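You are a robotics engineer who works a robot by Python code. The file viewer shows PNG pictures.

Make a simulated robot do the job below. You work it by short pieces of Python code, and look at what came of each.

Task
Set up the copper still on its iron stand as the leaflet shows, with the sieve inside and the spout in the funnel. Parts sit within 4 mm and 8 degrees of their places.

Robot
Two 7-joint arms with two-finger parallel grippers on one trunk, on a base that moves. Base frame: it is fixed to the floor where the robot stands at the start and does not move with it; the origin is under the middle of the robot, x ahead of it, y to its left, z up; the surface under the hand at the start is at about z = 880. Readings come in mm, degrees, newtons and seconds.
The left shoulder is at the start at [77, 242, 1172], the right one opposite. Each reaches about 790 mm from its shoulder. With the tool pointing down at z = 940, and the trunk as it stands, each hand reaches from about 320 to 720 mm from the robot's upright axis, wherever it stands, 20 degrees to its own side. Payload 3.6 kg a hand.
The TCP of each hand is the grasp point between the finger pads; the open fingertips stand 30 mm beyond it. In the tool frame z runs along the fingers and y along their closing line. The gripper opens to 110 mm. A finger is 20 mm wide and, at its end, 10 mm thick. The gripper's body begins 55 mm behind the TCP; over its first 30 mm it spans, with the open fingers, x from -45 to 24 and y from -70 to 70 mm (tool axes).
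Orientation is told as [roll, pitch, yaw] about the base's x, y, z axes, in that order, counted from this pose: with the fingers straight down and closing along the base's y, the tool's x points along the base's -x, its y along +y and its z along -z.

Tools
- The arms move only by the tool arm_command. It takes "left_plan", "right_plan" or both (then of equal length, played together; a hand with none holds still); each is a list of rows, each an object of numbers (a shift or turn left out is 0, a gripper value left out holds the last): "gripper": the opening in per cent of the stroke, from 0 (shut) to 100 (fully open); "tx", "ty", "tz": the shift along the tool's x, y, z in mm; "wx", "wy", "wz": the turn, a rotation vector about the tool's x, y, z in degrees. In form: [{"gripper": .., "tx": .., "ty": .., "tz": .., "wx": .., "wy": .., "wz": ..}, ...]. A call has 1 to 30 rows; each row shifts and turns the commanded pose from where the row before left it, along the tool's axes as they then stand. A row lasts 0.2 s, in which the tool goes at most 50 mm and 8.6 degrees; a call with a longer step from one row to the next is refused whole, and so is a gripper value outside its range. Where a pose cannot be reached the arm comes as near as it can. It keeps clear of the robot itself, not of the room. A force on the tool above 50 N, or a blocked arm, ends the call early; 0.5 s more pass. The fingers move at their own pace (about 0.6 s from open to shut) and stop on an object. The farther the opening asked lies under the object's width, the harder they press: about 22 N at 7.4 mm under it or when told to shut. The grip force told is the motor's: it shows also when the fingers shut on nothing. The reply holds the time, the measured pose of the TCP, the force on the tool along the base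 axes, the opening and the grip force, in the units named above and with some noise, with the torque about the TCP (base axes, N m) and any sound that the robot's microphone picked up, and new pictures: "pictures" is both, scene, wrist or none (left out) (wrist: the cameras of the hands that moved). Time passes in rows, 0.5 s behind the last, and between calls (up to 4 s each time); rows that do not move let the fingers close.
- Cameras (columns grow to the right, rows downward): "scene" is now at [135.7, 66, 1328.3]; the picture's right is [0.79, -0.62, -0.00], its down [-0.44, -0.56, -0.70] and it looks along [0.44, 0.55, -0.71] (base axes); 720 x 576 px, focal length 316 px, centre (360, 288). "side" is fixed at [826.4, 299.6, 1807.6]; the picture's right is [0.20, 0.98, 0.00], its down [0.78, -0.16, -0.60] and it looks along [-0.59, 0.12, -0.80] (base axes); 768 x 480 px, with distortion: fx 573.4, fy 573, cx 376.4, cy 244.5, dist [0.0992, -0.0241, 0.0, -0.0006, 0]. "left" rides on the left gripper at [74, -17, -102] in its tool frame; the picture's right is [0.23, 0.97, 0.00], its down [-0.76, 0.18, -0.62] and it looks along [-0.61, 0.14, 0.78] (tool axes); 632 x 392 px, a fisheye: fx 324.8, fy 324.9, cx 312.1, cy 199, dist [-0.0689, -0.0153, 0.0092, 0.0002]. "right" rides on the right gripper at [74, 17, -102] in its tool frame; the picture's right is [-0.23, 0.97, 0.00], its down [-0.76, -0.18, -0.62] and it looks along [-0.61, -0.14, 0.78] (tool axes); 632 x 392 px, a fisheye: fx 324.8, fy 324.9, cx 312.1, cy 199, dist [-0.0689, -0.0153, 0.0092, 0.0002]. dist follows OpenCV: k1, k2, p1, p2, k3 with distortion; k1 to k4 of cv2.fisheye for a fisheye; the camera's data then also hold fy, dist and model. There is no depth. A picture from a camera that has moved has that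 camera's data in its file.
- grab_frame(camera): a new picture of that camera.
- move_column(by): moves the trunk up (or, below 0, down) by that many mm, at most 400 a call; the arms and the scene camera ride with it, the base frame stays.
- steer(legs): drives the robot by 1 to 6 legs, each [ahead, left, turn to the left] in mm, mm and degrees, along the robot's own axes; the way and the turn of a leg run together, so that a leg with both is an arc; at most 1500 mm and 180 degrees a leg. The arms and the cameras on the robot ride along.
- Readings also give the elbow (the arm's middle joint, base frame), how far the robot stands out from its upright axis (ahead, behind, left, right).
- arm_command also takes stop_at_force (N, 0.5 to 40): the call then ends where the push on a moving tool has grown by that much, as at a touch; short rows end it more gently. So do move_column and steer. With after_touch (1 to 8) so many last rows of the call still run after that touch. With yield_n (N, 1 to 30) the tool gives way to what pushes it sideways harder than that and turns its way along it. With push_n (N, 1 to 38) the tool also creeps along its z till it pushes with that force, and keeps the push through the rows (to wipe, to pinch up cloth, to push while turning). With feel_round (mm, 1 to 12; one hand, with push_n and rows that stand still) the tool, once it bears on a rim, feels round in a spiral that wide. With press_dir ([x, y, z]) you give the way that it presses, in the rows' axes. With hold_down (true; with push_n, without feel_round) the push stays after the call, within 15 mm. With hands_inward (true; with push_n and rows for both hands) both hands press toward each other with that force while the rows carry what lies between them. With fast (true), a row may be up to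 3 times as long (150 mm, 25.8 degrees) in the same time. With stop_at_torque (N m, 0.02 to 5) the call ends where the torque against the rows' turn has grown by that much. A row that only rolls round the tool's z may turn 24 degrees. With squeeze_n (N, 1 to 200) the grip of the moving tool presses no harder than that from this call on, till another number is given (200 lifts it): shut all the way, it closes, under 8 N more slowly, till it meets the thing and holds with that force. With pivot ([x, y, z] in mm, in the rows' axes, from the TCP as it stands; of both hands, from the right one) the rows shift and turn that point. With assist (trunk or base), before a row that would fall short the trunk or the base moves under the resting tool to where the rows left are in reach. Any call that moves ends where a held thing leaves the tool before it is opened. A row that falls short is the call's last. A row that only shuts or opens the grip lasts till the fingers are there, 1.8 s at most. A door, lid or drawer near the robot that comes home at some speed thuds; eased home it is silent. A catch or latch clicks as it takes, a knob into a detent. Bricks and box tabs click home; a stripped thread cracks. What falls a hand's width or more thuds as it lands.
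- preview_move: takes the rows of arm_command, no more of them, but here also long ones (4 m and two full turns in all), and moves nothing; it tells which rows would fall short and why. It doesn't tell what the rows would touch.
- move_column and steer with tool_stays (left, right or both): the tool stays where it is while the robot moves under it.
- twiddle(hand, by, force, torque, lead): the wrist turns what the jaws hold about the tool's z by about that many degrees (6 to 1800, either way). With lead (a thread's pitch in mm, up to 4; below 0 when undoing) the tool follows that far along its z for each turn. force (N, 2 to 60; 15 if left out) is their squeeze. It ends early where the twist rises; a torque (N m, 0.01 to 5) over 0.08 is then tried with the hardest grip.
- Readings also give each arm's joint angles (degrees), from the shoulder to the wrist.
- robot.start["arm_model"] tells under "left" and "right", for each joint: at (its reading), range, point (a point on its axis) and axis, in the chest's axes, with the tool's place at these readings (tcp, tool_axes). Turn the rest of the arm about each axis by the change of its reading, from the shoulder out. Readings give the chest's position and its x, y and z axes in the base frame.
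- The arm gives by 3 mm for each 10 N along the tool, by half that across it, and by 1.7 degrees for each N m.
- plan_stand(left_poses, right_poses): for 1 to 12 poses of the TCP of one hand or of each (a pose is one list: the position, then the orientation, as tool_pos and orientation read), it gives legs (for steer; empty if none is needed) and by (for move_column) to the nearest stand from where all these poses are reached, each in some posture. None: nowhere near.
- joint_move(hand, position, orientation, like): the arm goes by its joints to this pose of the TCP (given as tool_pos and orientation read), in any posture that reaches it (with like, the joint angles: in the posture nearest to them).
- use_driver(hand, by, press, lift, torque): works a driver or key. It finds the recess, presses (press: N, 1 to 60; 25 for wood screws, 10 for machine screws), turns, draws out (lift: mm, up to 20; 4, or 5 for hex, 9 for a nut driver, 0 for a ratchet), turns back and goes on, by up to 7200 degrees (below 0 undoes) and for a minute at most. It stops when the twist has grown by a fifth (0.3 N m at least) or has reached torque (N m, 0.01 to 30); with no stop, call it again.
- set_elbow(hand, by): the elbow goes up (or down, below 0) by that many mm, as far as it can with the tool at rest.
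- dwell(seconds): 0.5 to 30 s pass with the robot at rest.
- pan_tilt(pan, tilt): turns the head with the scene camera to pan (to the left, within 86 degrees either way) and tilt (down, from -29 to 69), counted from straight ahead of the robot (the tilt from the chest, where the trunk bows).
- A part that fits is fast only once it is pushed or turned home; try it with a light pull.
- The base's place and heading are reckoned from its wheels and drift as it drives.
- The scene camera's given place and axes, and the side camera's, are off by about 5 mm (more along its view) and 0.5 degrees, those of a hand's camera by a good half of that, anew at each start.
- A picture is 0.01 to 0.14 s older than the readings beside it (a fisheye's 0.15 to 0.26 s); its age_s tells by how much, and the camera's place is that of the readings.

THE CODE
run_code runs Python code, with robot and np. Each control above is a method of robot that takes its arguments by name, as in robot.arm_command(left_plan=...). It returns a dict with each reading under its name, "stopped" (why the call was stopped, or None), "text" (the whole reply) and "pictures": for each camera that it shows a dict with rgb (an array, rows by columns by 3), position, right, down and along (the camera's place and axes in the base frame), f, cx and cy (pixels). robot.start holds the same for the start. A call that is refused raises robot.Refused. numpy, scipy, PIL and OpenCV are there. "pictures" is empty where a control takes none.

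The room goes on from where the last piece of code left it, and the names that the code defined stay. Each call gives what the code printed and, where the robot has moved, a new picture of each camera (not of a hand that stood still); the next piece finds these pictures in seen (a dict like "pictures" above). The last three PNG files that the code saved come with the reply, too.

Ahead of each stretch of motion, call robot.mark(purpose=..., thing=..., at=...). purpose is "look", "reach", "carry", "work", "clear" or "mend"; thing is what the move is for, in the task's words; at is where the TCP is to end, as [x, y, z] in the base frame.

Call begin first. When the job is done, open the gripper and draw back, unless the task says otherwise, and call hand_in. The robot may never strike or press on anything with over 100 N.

Request:
begin()

```text
The code runs in /workdir/runs/start0.
time_s: 0.0
left_tool_pos: [313.1, 475.7, 1181.4]
left_orientation: [0.0, 0.0, 0.1]
left_wrist_force: [-0.9, -0.2, 0.2]
left_moment: [-0.01, 0.01, 0.0]
left_grip_width: 110.1
left_finger_force: 0.1
left_joint angles: [30.1, 136.3, -18.7, 111.1, 163.9, -100.0, 32.6]
left_elbow: [22.3, 466.2, 1386.6]
right_tool_pos: [346.7, 23.1, 1198.3]
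right_orientation: [0.0, 0.0, -0.1]
right_wrist_force: [-0.9, -0.5, -1.0]
right_moment: [0.02, 0.01, -0.01]
right_grip_width: 110.3
right_finger_force: 0.0
right_joint angles: [134.2, 9.5, -86.0, 98.5, -92.2, 114.9, -126.6]
right_elbow: [332.8, -264.5, 1352.8]
trunk travel left (down, up): [-288.0, 475.0]
robot x, y, heading: [-1.2, 0.3, -0.2]
stands out: [415.0, 278.0, 546.0, 316.0]
chest position: [57.4, 0.2, 1174.6]
chest axes: [[0.9873, 0.0, -0.1586], [0.0, 1.0, -0.0002], [0.1586, 0.0002, 0.9873]]
head pan, tilt: [51.8, 45.2]
at 0 s; pictures: scene, right, left, side
```

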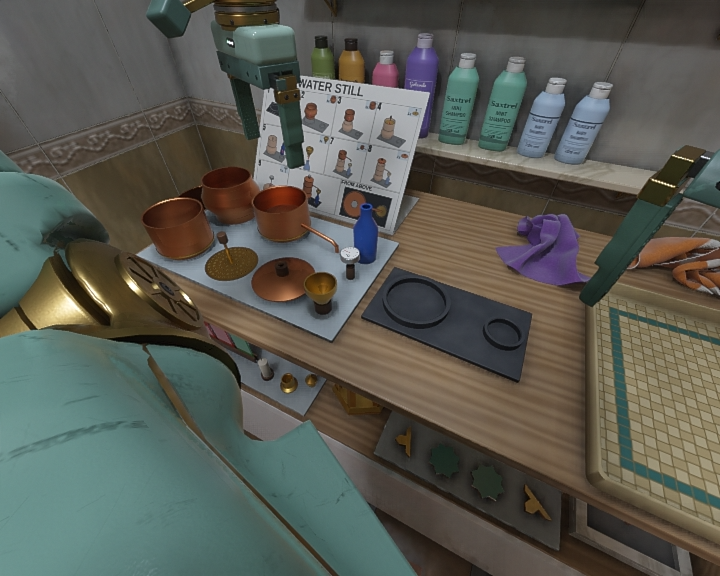

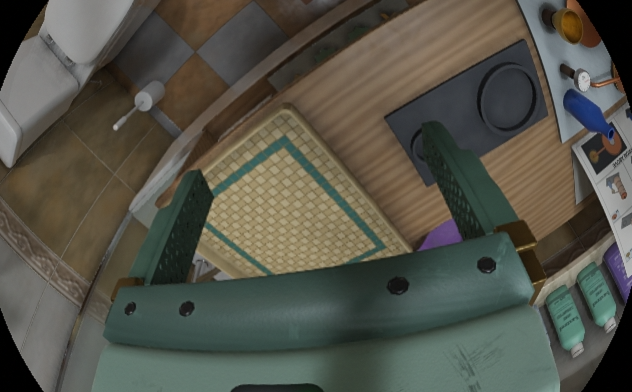

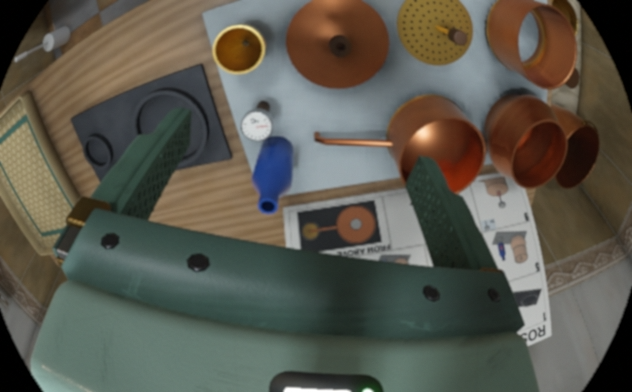

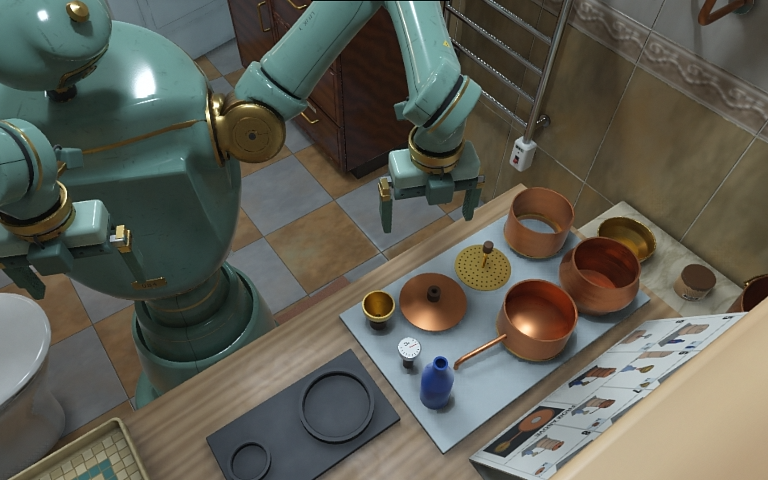

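```python
from PIL import Image
import cv2
print(robot.start.keys())
P=robot.start['pictures']
for k,v in P.items():
    print(k,{a:(b if a!='rgb' else b.shape) for a,b in v.items()})
def crop(p,box,s,name):
    im=Image.fromarray(p['rgb'] if isinstance(p,dict) else p).crop(box)
    im=im.resize((int(im.width*s),int(im.height*s)),Image.LANCZOS); im.save(name)
crop(P['scene'],(240,60,440,250),6,'a.png')
crop(P['side'],(320,170,700,470),3.5,'b.png')
crop(P['left'],(260,160,570,360),4,'c.png')
print(robot.start['arm_model'])
```

```text
dict_keys(['stopped', 'text', 'time_s', 'left_tool_pos', 'left_orientation', 'left_wrist_force', 'left_moment', 'left_grip_width', 'left_finger_force', 'left_joint angles', 'left_elbow', 'right_tool_pos', 'right_orientation', 'right_wrist_force', 'right_moment', 'right_grip_width', 'right_finger_force', 'right_joint angles', 'right_elbow', 'trunk travel left (down, up)', 'robot x, y, heading', 'stands out', 'chest position', 'chest axes', 'head pan, tilt', 'pictures', 'arm_model'])
scene {'position': array([ 135.7,   66. , 1328.3]), 'right': array([ 7.857e-01, -6.187e-01, -2.000e-04]), 'down': array([-0.439 , -0.5573, -0.7047]), 'along': array([ 0.4359,  0.5537, -0.7095]), 'f': 315.8, 'cx': 360.0, 'cy': 288.0, 'age_s': 0.096, 'rgb': (576, 720, 3)}
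right {'position': array([ 273.8,   39.9, 1301.9]), 'right': array([ 2.260e-01,  9.741e-01, -4.000e-04]), 'down': array([ 0.7622, -0.1767,  0.6227]), 'along': array([ 0.6066, -0.1411, -0.7824]), 'f': 324.8, 'cx': 312.1, 'cy': 199.0, 'fy': 324.9, 'dist': array([-0.0689, -0.0153,  0.0092,  0.0002]), 'model': 'fisheye', 'age_s': 0.183, 'rgb': (392, 632, 3)}
left {'position': array([ 239.3,  458.2, 1283.9]), 'right': array([-2.267e-01,  9.739e-01, -5.000e-04]), 'down': array([0.7617, 0.1776, 0.6231]), 'along': array([ 0.607 ,  0.1409, -0.7821]), 'f': 324.8, 'cx': 312.1, 'cy': 199.0, 'fy': 324.9, 'dist': array([-0.0689, -0.0153,  0.0092,  0.0002]), 'model': 'fisheye', 'age_s': 0.225, 'rgb': (392, 632, 3)}
side {'position': array([ 826.4,  299.6, 1807.6]), 'right': array([0.1984, 0.9801, 0.    ]), 'down': array([ 0.7847, -0.1589, -0.5991]), 'along': array([-0.5872,  0.1189, -0.8007]), 'f': 573.4, 'cx': 376.4, 'cy': 244.5, 'fy': 573.0, 'dist': array([ 0.0992, -0.0241,  0.    , -0.0006,  0.    ]), 'model': 'radial', 'age_s': 0.101, 'rgb': (480, 768, 3)}
{'left': {'at': [30.08, 136.35, -18.73, 111.1, 163.86, -100.0, 32.63], 'range': [[-66.0, 170.0], [-23.0, 147.0], [-147.0, 147.0], [2.0, 144.0], [-164.0, 164.0], [-164.0, 164.0], [-172.0, 172.0]], 'point': [[19.5, 173.4, 0.2], [19.5, 241.5, 0.3], [-14.5, 306.1, 58.9], [-66.6, 463.6, 203.8], [25.3, 481.9, 227.4], [220.9, 475.6, 235.1], [229.6, 475.7, 180.8]], 'axis': [[0.0, -1.0, -0.0002], [0.8651, -0.0001, 0.5016], [0.3629, -0.6902, -0.6261], [0.0501, 0.6854, -0.7265], [-0.9987, 0.0317, -0.039], [-0.5404, -0.7293, 0.4197], [-0.1587, -0.0001, 0.9873]], 'slides': [False, False, False, False, False, False, False], 'tcp': [251.1, 475.7, 47.5], 'tool_axes': [[-0.9873, 0.0, -0.1587], [0.0, 1.0, 0.0001], [0.1587, 0.0001, -0.9873]]}, 'right':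 {'at': [134.22, 9.48, -86.01, 98.53, -92.22, 114.88, -126.57], 'range': [[-66.0, 170.0], [-23.0, 147.0], [-147.0, 147.0], [2.0, 144.0], [-164.0, 164.0], [-164.0, 164.0], [-172.0, 172.0]], 'point': [[19.5, -173.9, 0.2], [19.5, -241.9, 0.2], [85.6, -257.4, 64.6], [242.0, -264.7, 219.7], [259.3, -173.2, 245.8], [252.1, 22.1, 257.7], [260.8, 22.1, 203.4]], 'axis': [[0.0, -1.0, -0.0002], [0.6977, 0.0002, -0.7163], [0.7066, -0.1648, 0.6882], [-0.7043, -0.0689, 0.7066], [-0.0365, 0.9975, 0.0608], [-0.6081, 0.5159, -0.6033], [0.1576, 0.0004, -0.9875]], 'slides': [False, False, False, False, False, False, False], 'tcp': [282.1, 22.2, 70.1], 'tool_axes': [[-0.9875, -0.0003, -0.1576], [-0.0004, 1.0, 0.0004], [0.1576, 0.0004, -0.9875]]}}
at 0 s; pictures: a.png, b.png, c.png
```

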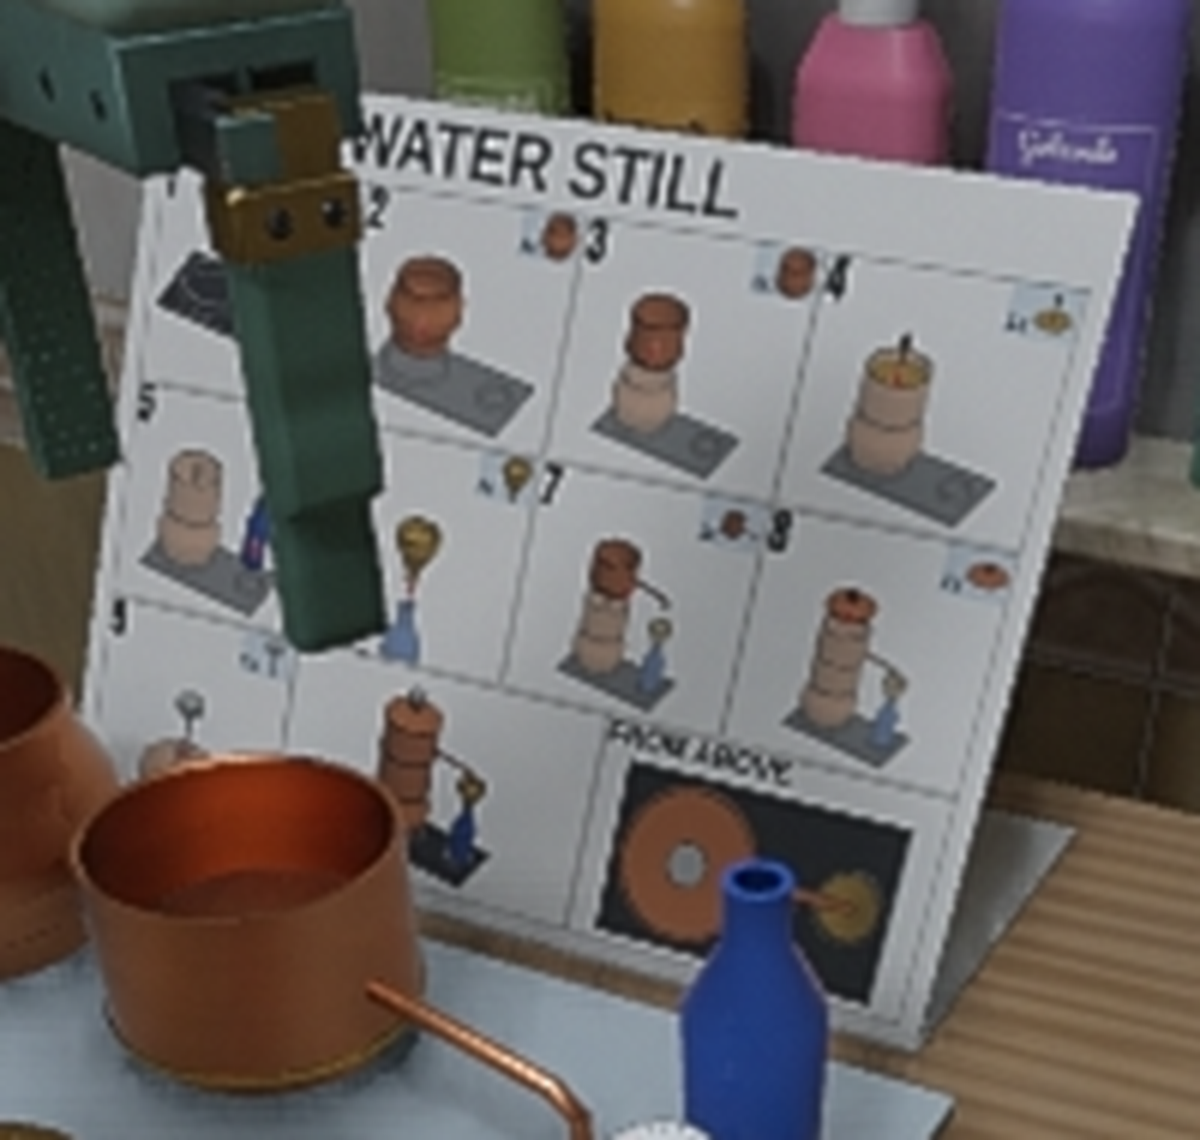

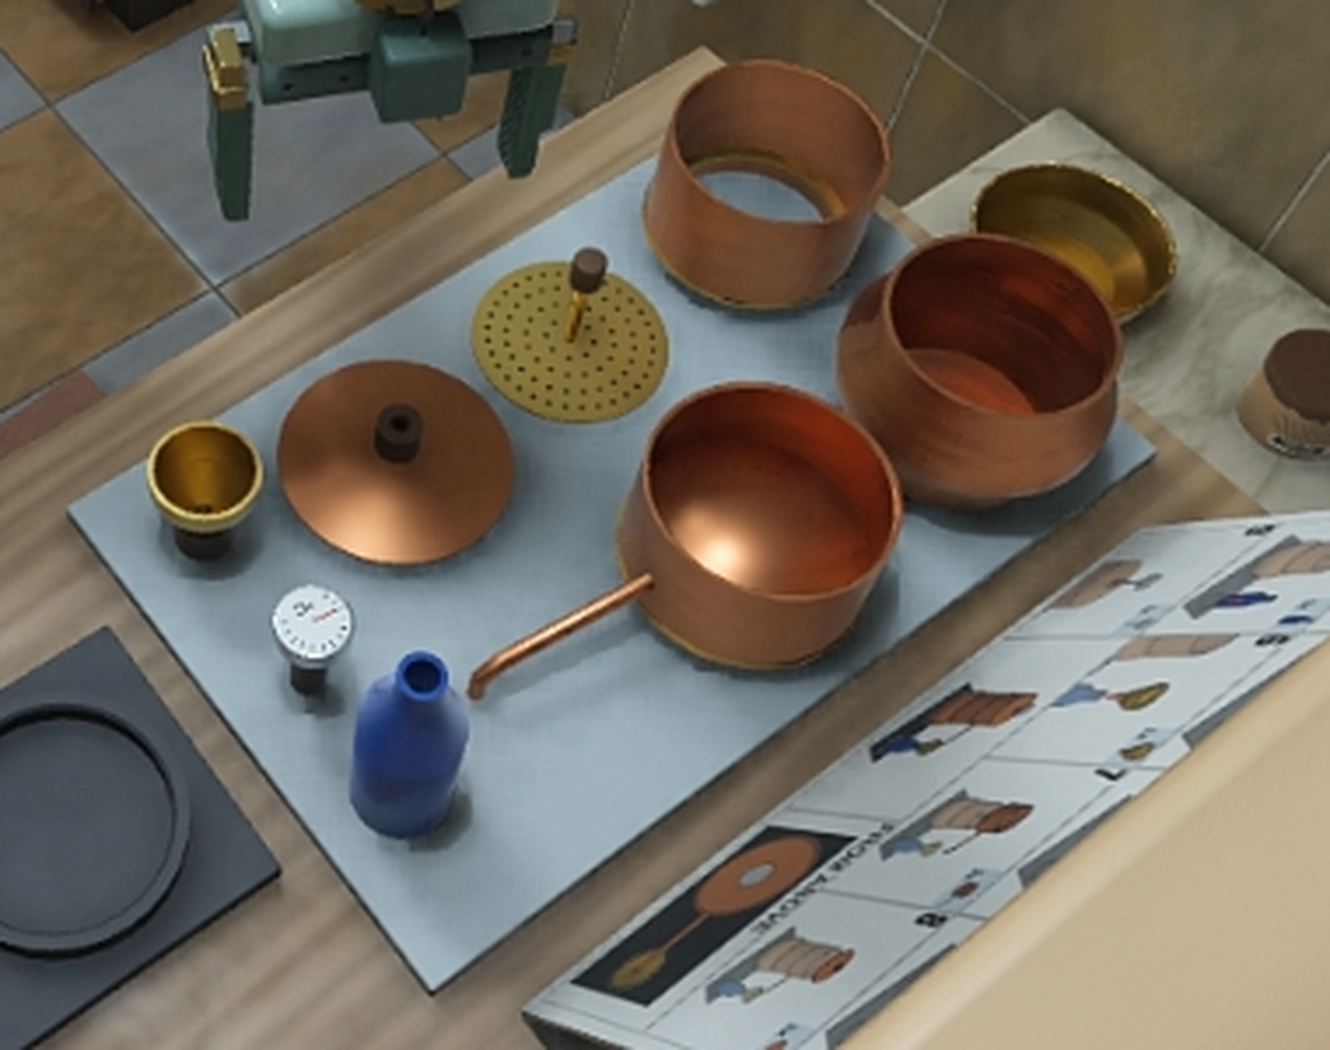

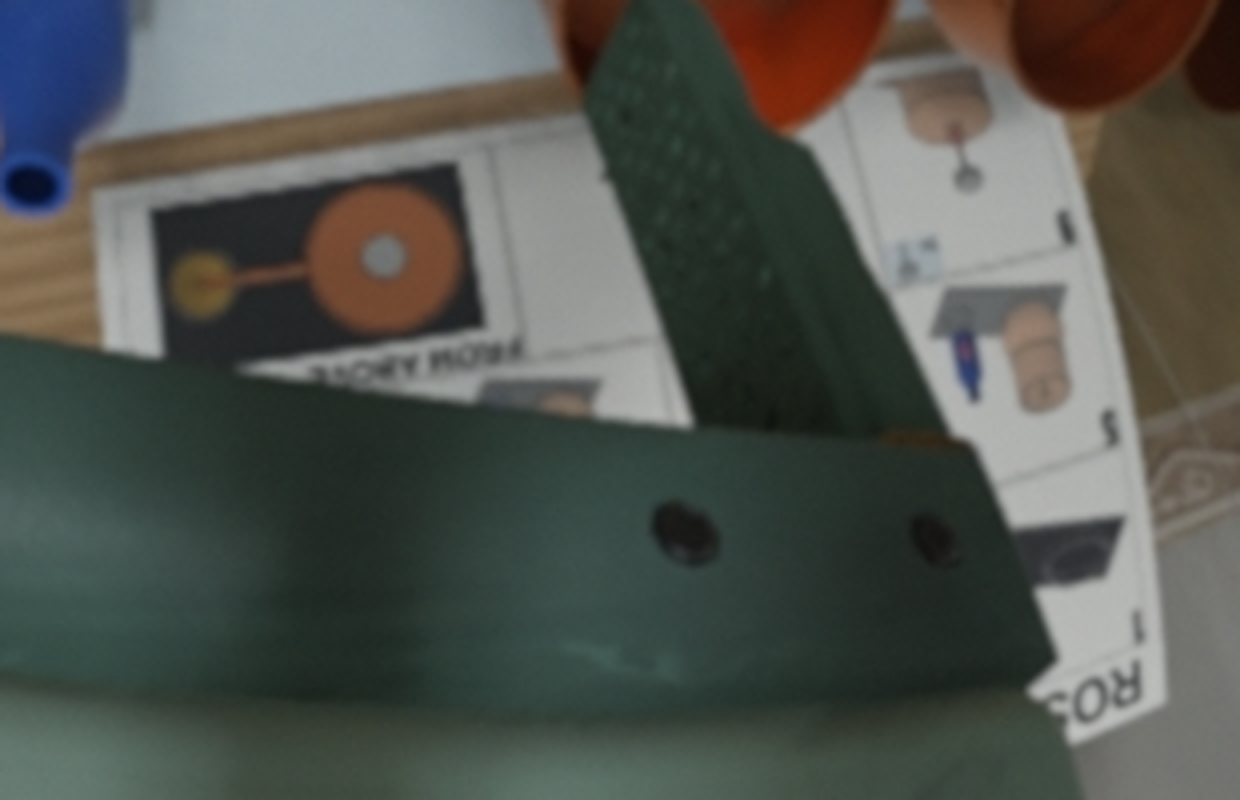

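```python
def grab(cam,n=6):
    acc=None
    for i in range(n):
        r=robot.grab_frame(camera=cam); p=r['pictures'][cam]
        acc=p['rgb'].astype(float) if acc is None else acc+p['rgb']
    p=dict(p); p['rgb']=np.clip(acc/n+.5,0,255).astype(np.uint8); return p
S0={c:grab(c,8) for c in ['scene','side','left','right']}
def Rm(p): return np.array([p['right'],p['down'],p['along']],float)
def proj(p,X):
    X=np.atleast_2d(np.array(X,float)); c=(X-p['position'])@Rm(p).T
    x=c[:,0]/c[:,2]; y=c[:,1]/c[:,2]
    m=p.get('model'); fy=p.get('fy',p['f'])
    if m=='fisheye':
        rr=np.hypot(c[:,0],c[:,1]); th=np.arctan2(rr,c[:,2]); k=p['dist']
        td=th*(1+k[0]*th**2+k[1]*th**4+k[2]*th**6+k[3]*th**8)
        x=c[:,0]/np.maximum(rr,1e-9)*td; y=c[:,1]/np.maximum(rr,1e-9)*td
    elif m=='radial':
        k=p['dist']; r2=x*x+y*y; s=1+k[0]*r2+k[1]*r2**2+k[4]*r2**3
        x,y=x*s+2*k[2]*x*y+k[3]*(r2+2*x*x), y*s+k[2]*(r2+2*y*y)+2*k[3]*x*y
    return np.stack([p['f']*x+p['cx'],fy*y+p['cy']],1)
def ray(p,uv):
    uv=np.atleast_2d(np.array(uv,float)); m=p.get('model'); fy=p.get('fy',p['f'])
    x=(uv[:,0]-p['cx'])/p['f']; y=(uv[:,1]-p['cy'])/fy
    if m=='fisheye':
        td=np.hypot(x,y); th=td.copy(); k=p['dist']
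        for i in range(30): th=td/(1+k[0]*th**2+k[1]*th**4+k[2]*th**6+k[3]*th**8)
        d=np.stack([x/np.maximum(td,1e-9)*np.sin(th),y/np.maximum(td,1e-9)*np.sin(th),np.cos(th)],1)
    else:
        if m=='radial':
            K=np.array([[p['f'],0,p['cx']],[0,fy,p['cy']],[0,0,1]])
            q=cv2.undistortPoints(uv.reshape(-1,1,2),K,np.array(p['dist'])).reshape(-1,2); x,y=q[:,0],q[:,1]
        d=np.stack([x,y,np.ones_like(x)],1)
    d=d@Rm(p); return d/np.linalg.norm(d,axis=1)[:,None]
def onz(p,uv,z):
    d=ray(p,uv); t=(z-p['position'][2])/d[:,2]; return p['position']+d*t[:,None]
def tri(obs):
    A=np.zeros((3,3)); b=np.zeros(3)
    for p,uv in obs:
        d=ray(p,uv)[0]; M=np.eye(3)-np.outer(d,d); A+=M; b+=M@p['position']
    X=np.linalg.solve(A,b)
    return X,[np.round(proj(p,X)[0]-uv,1) for p,uv in obs]
from PIL import ImageDraw
def gcrop(p,box,s,name,step=10,curves=None):
    im=Image.fromarray(p['rgb']).crop(box)
    im=im.resize((int(im.width*s),int(im.height*s)),Image.BICUBIC)
    d=ImageDraw.Draw(im)
    if step:
        for u in range((box[0]//step+1)*step,box[2],step):
            x=(u+.5-box[0])*s; d.line([(x,0),(x,8)],fill=(255,255,0)); 
            if u%(2*step)==0: d.text((x-8,9),str(u),fill=(255,255,0))
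            for v in range((box[1]//step+1)*step,box[3],step):
                y=(v+.5-box[1])*s; d.ellipse([x-1,y-1,x+1,y+1],fill=(255,255,0))
        for v in range((box[1]//step+1)*step,box[3],step):
            y=(v+.5-box[1])*s; d.line([(0,y),(8,y)],fill=(255,255,0))
            if v%(2*step)==0: d.text((10,y-5),str(v),fill=(255,255,0))
    for c in (curves or []):
        q=proj(p,c); q=[((u+.5-box[0])*s,(v+.5-box[1])*s) for u,v in q]
        if len(q)>1: d.line(q,fill=(0,255,0),width=1)
        else: d.ellipse([q[0][0]-2,q[0][1]-2,q[0][0]+2,q[0][1]+2],fill=(255,0,0))
    im.save(name)
gcrop(S0['scene'],(130,155,290,295),8,'a.png')
gcrop(S0['scene'],(245,180,405,345),7,'b.png')
gcrop(S0['scene'],(355,260,540,390),7,'c.png')
```

```text
at 0 s; pictures: a.png, b.png, c.png
```

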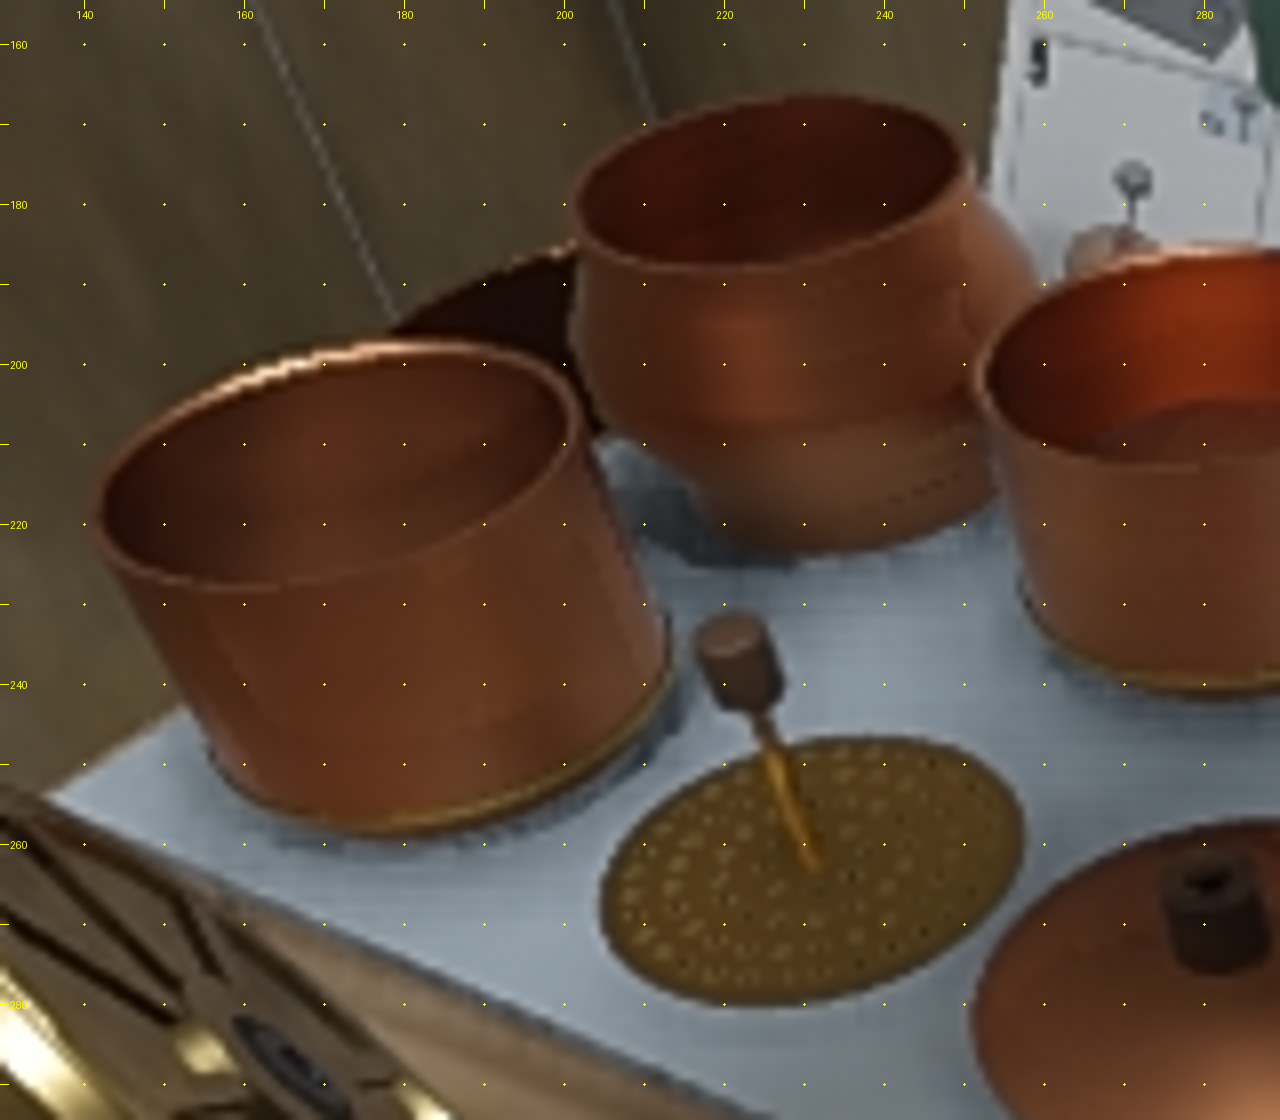

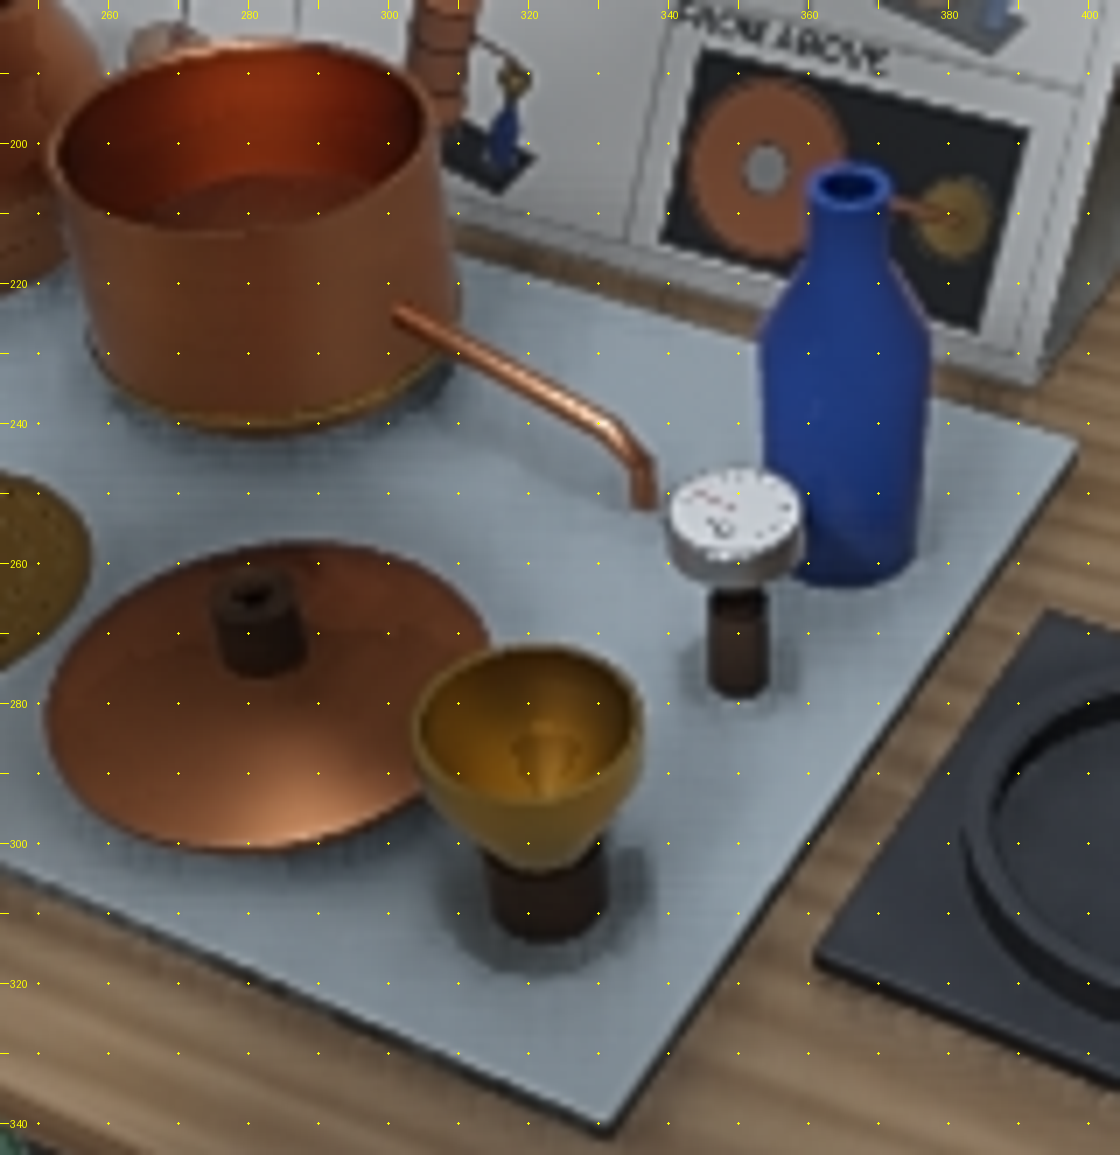

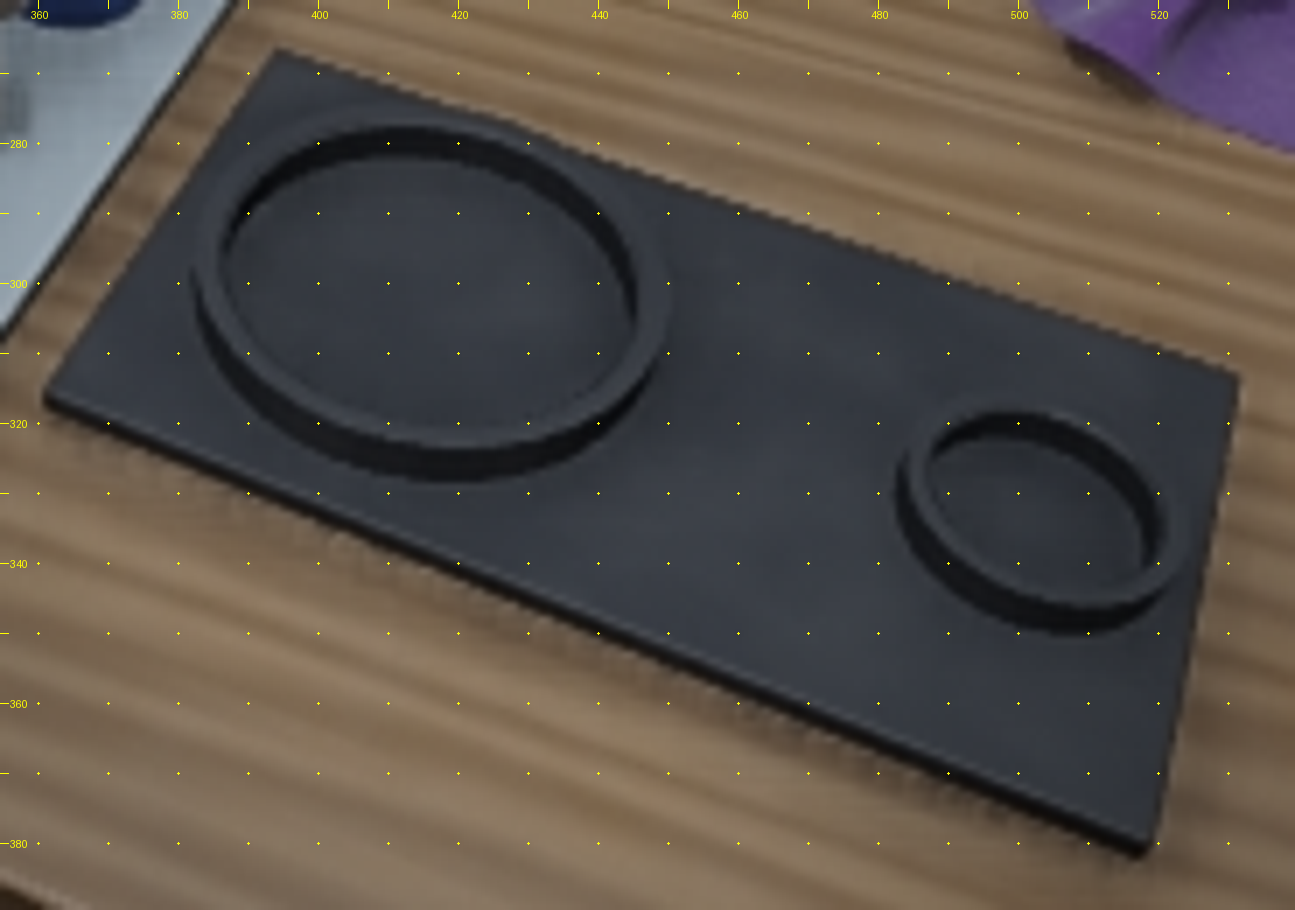

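```python
gcrop(S0['side'],(480,175,660,375),6,'a.png')
gcrop(S0['side'],(330,230,530,460),6,'b.png')
gcrop(S0['side'],(195,340,410,480),6,'c.png')
```

```text
at 0 s; pictures: a.png, b.png, c.png
```

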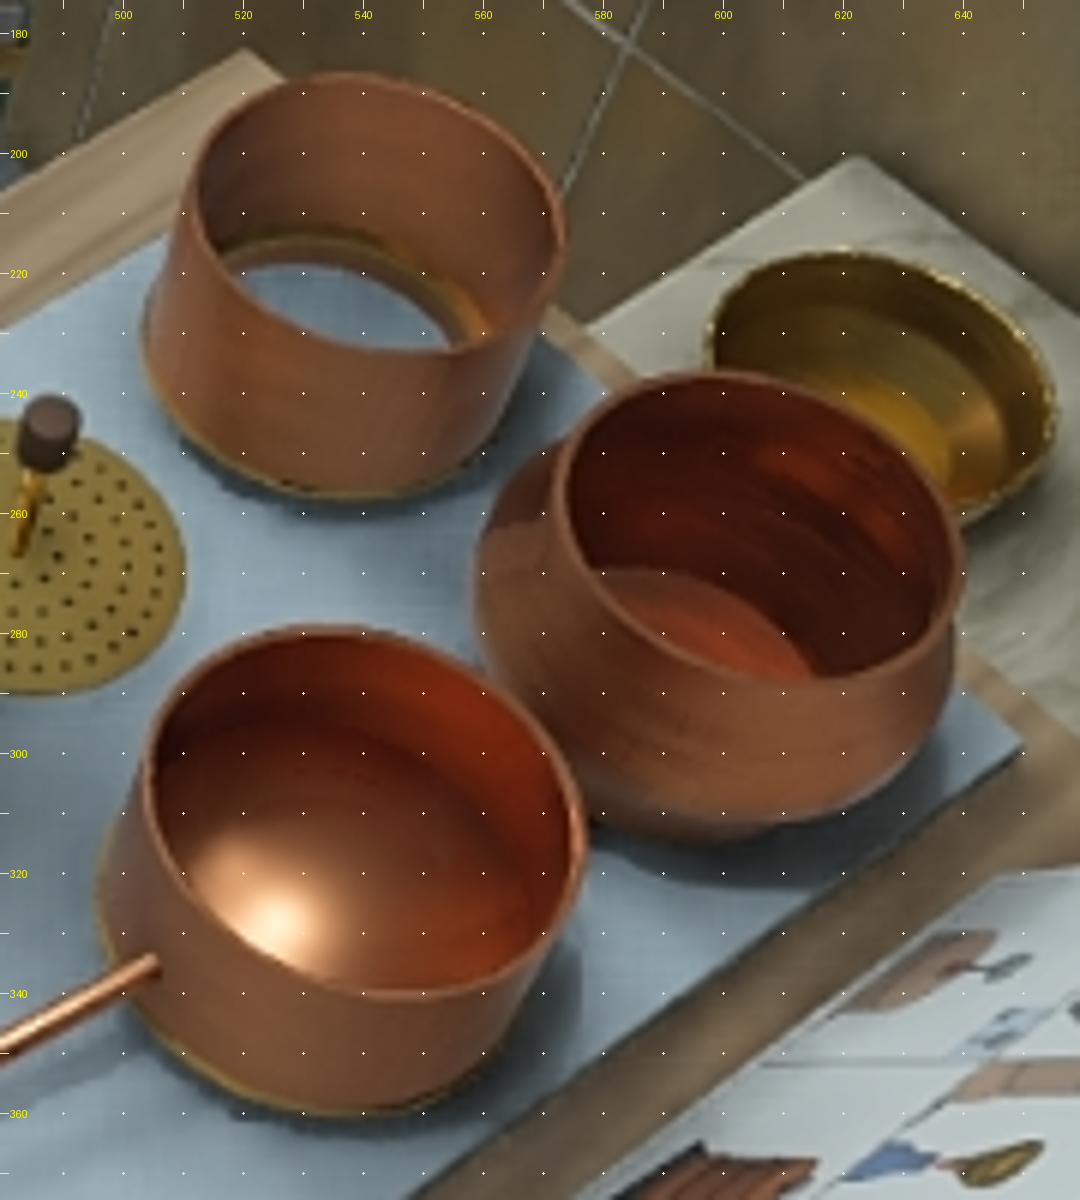

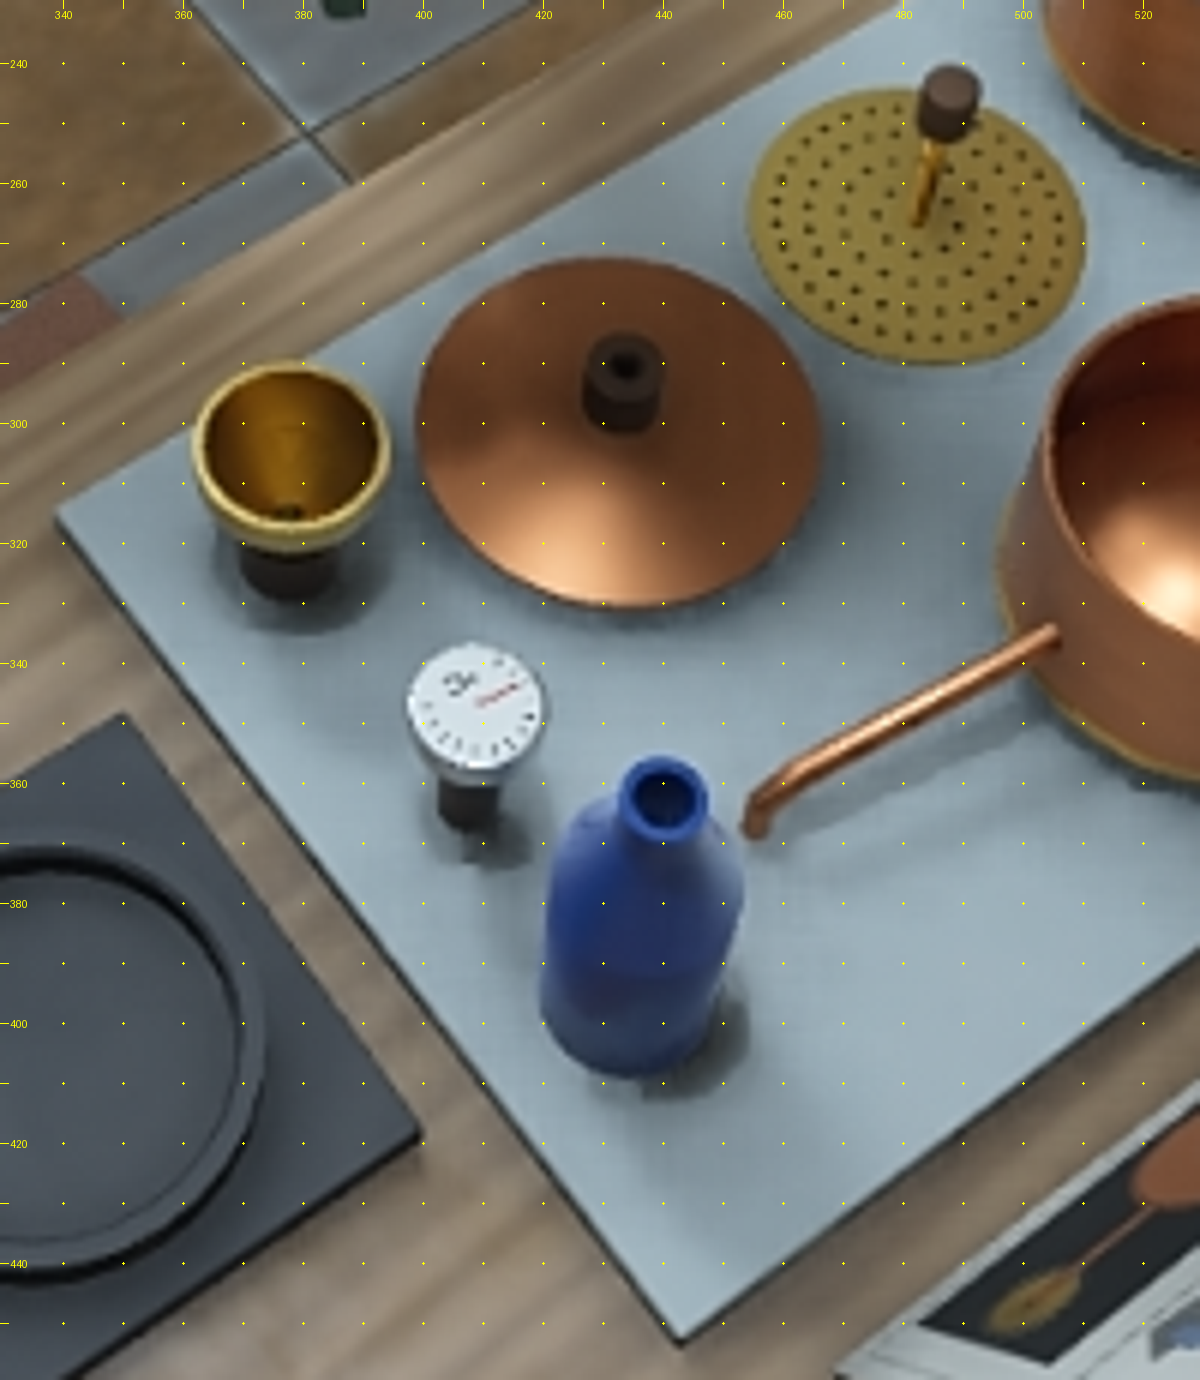

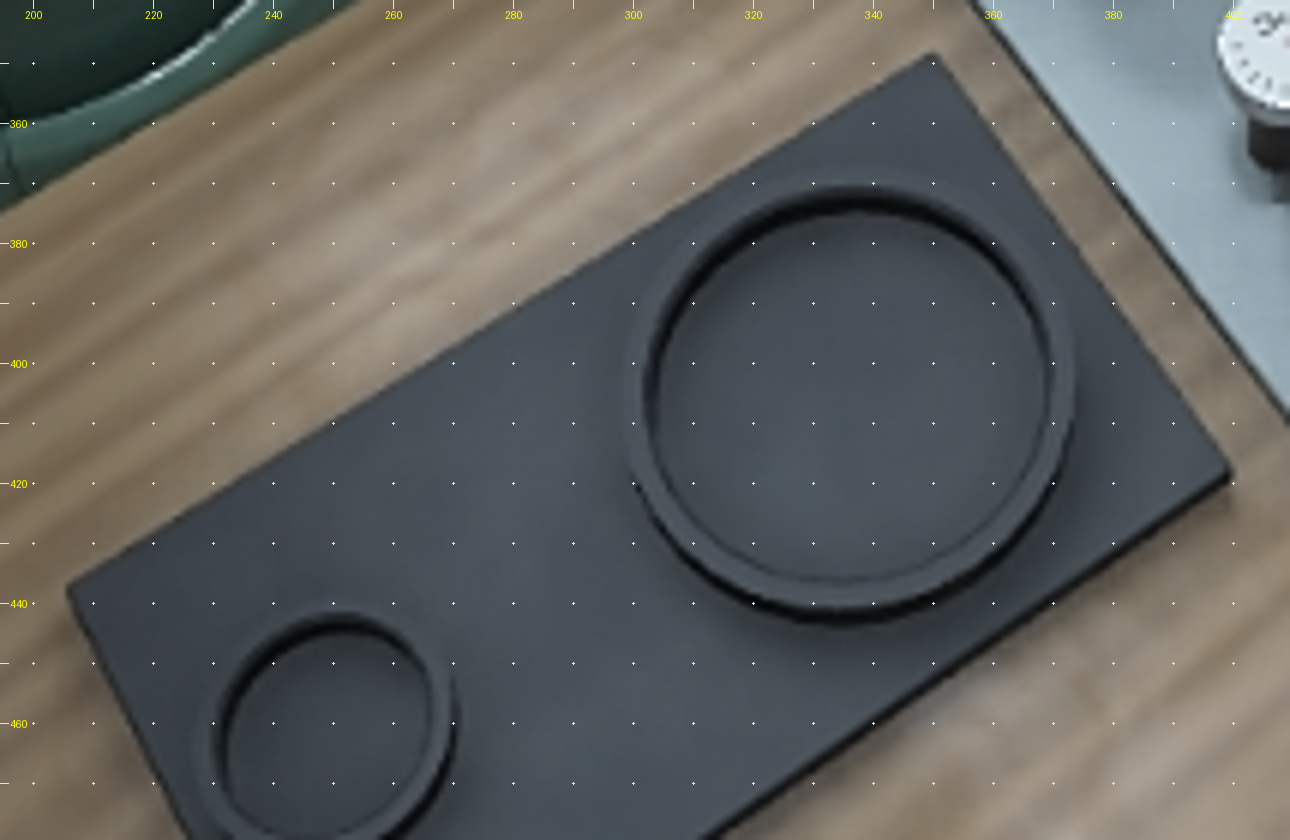

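```python
gcrop(S0['left'],(380,0,610,210),6,'a.png')
gcrop(S0['left'],(190,0,410,225),6,'b.png')
gcrop(S0['right'],(375,0,632,200),5,'c.png')
```

```text
at 0 s; pictures: a.png, b.png, c.png
```

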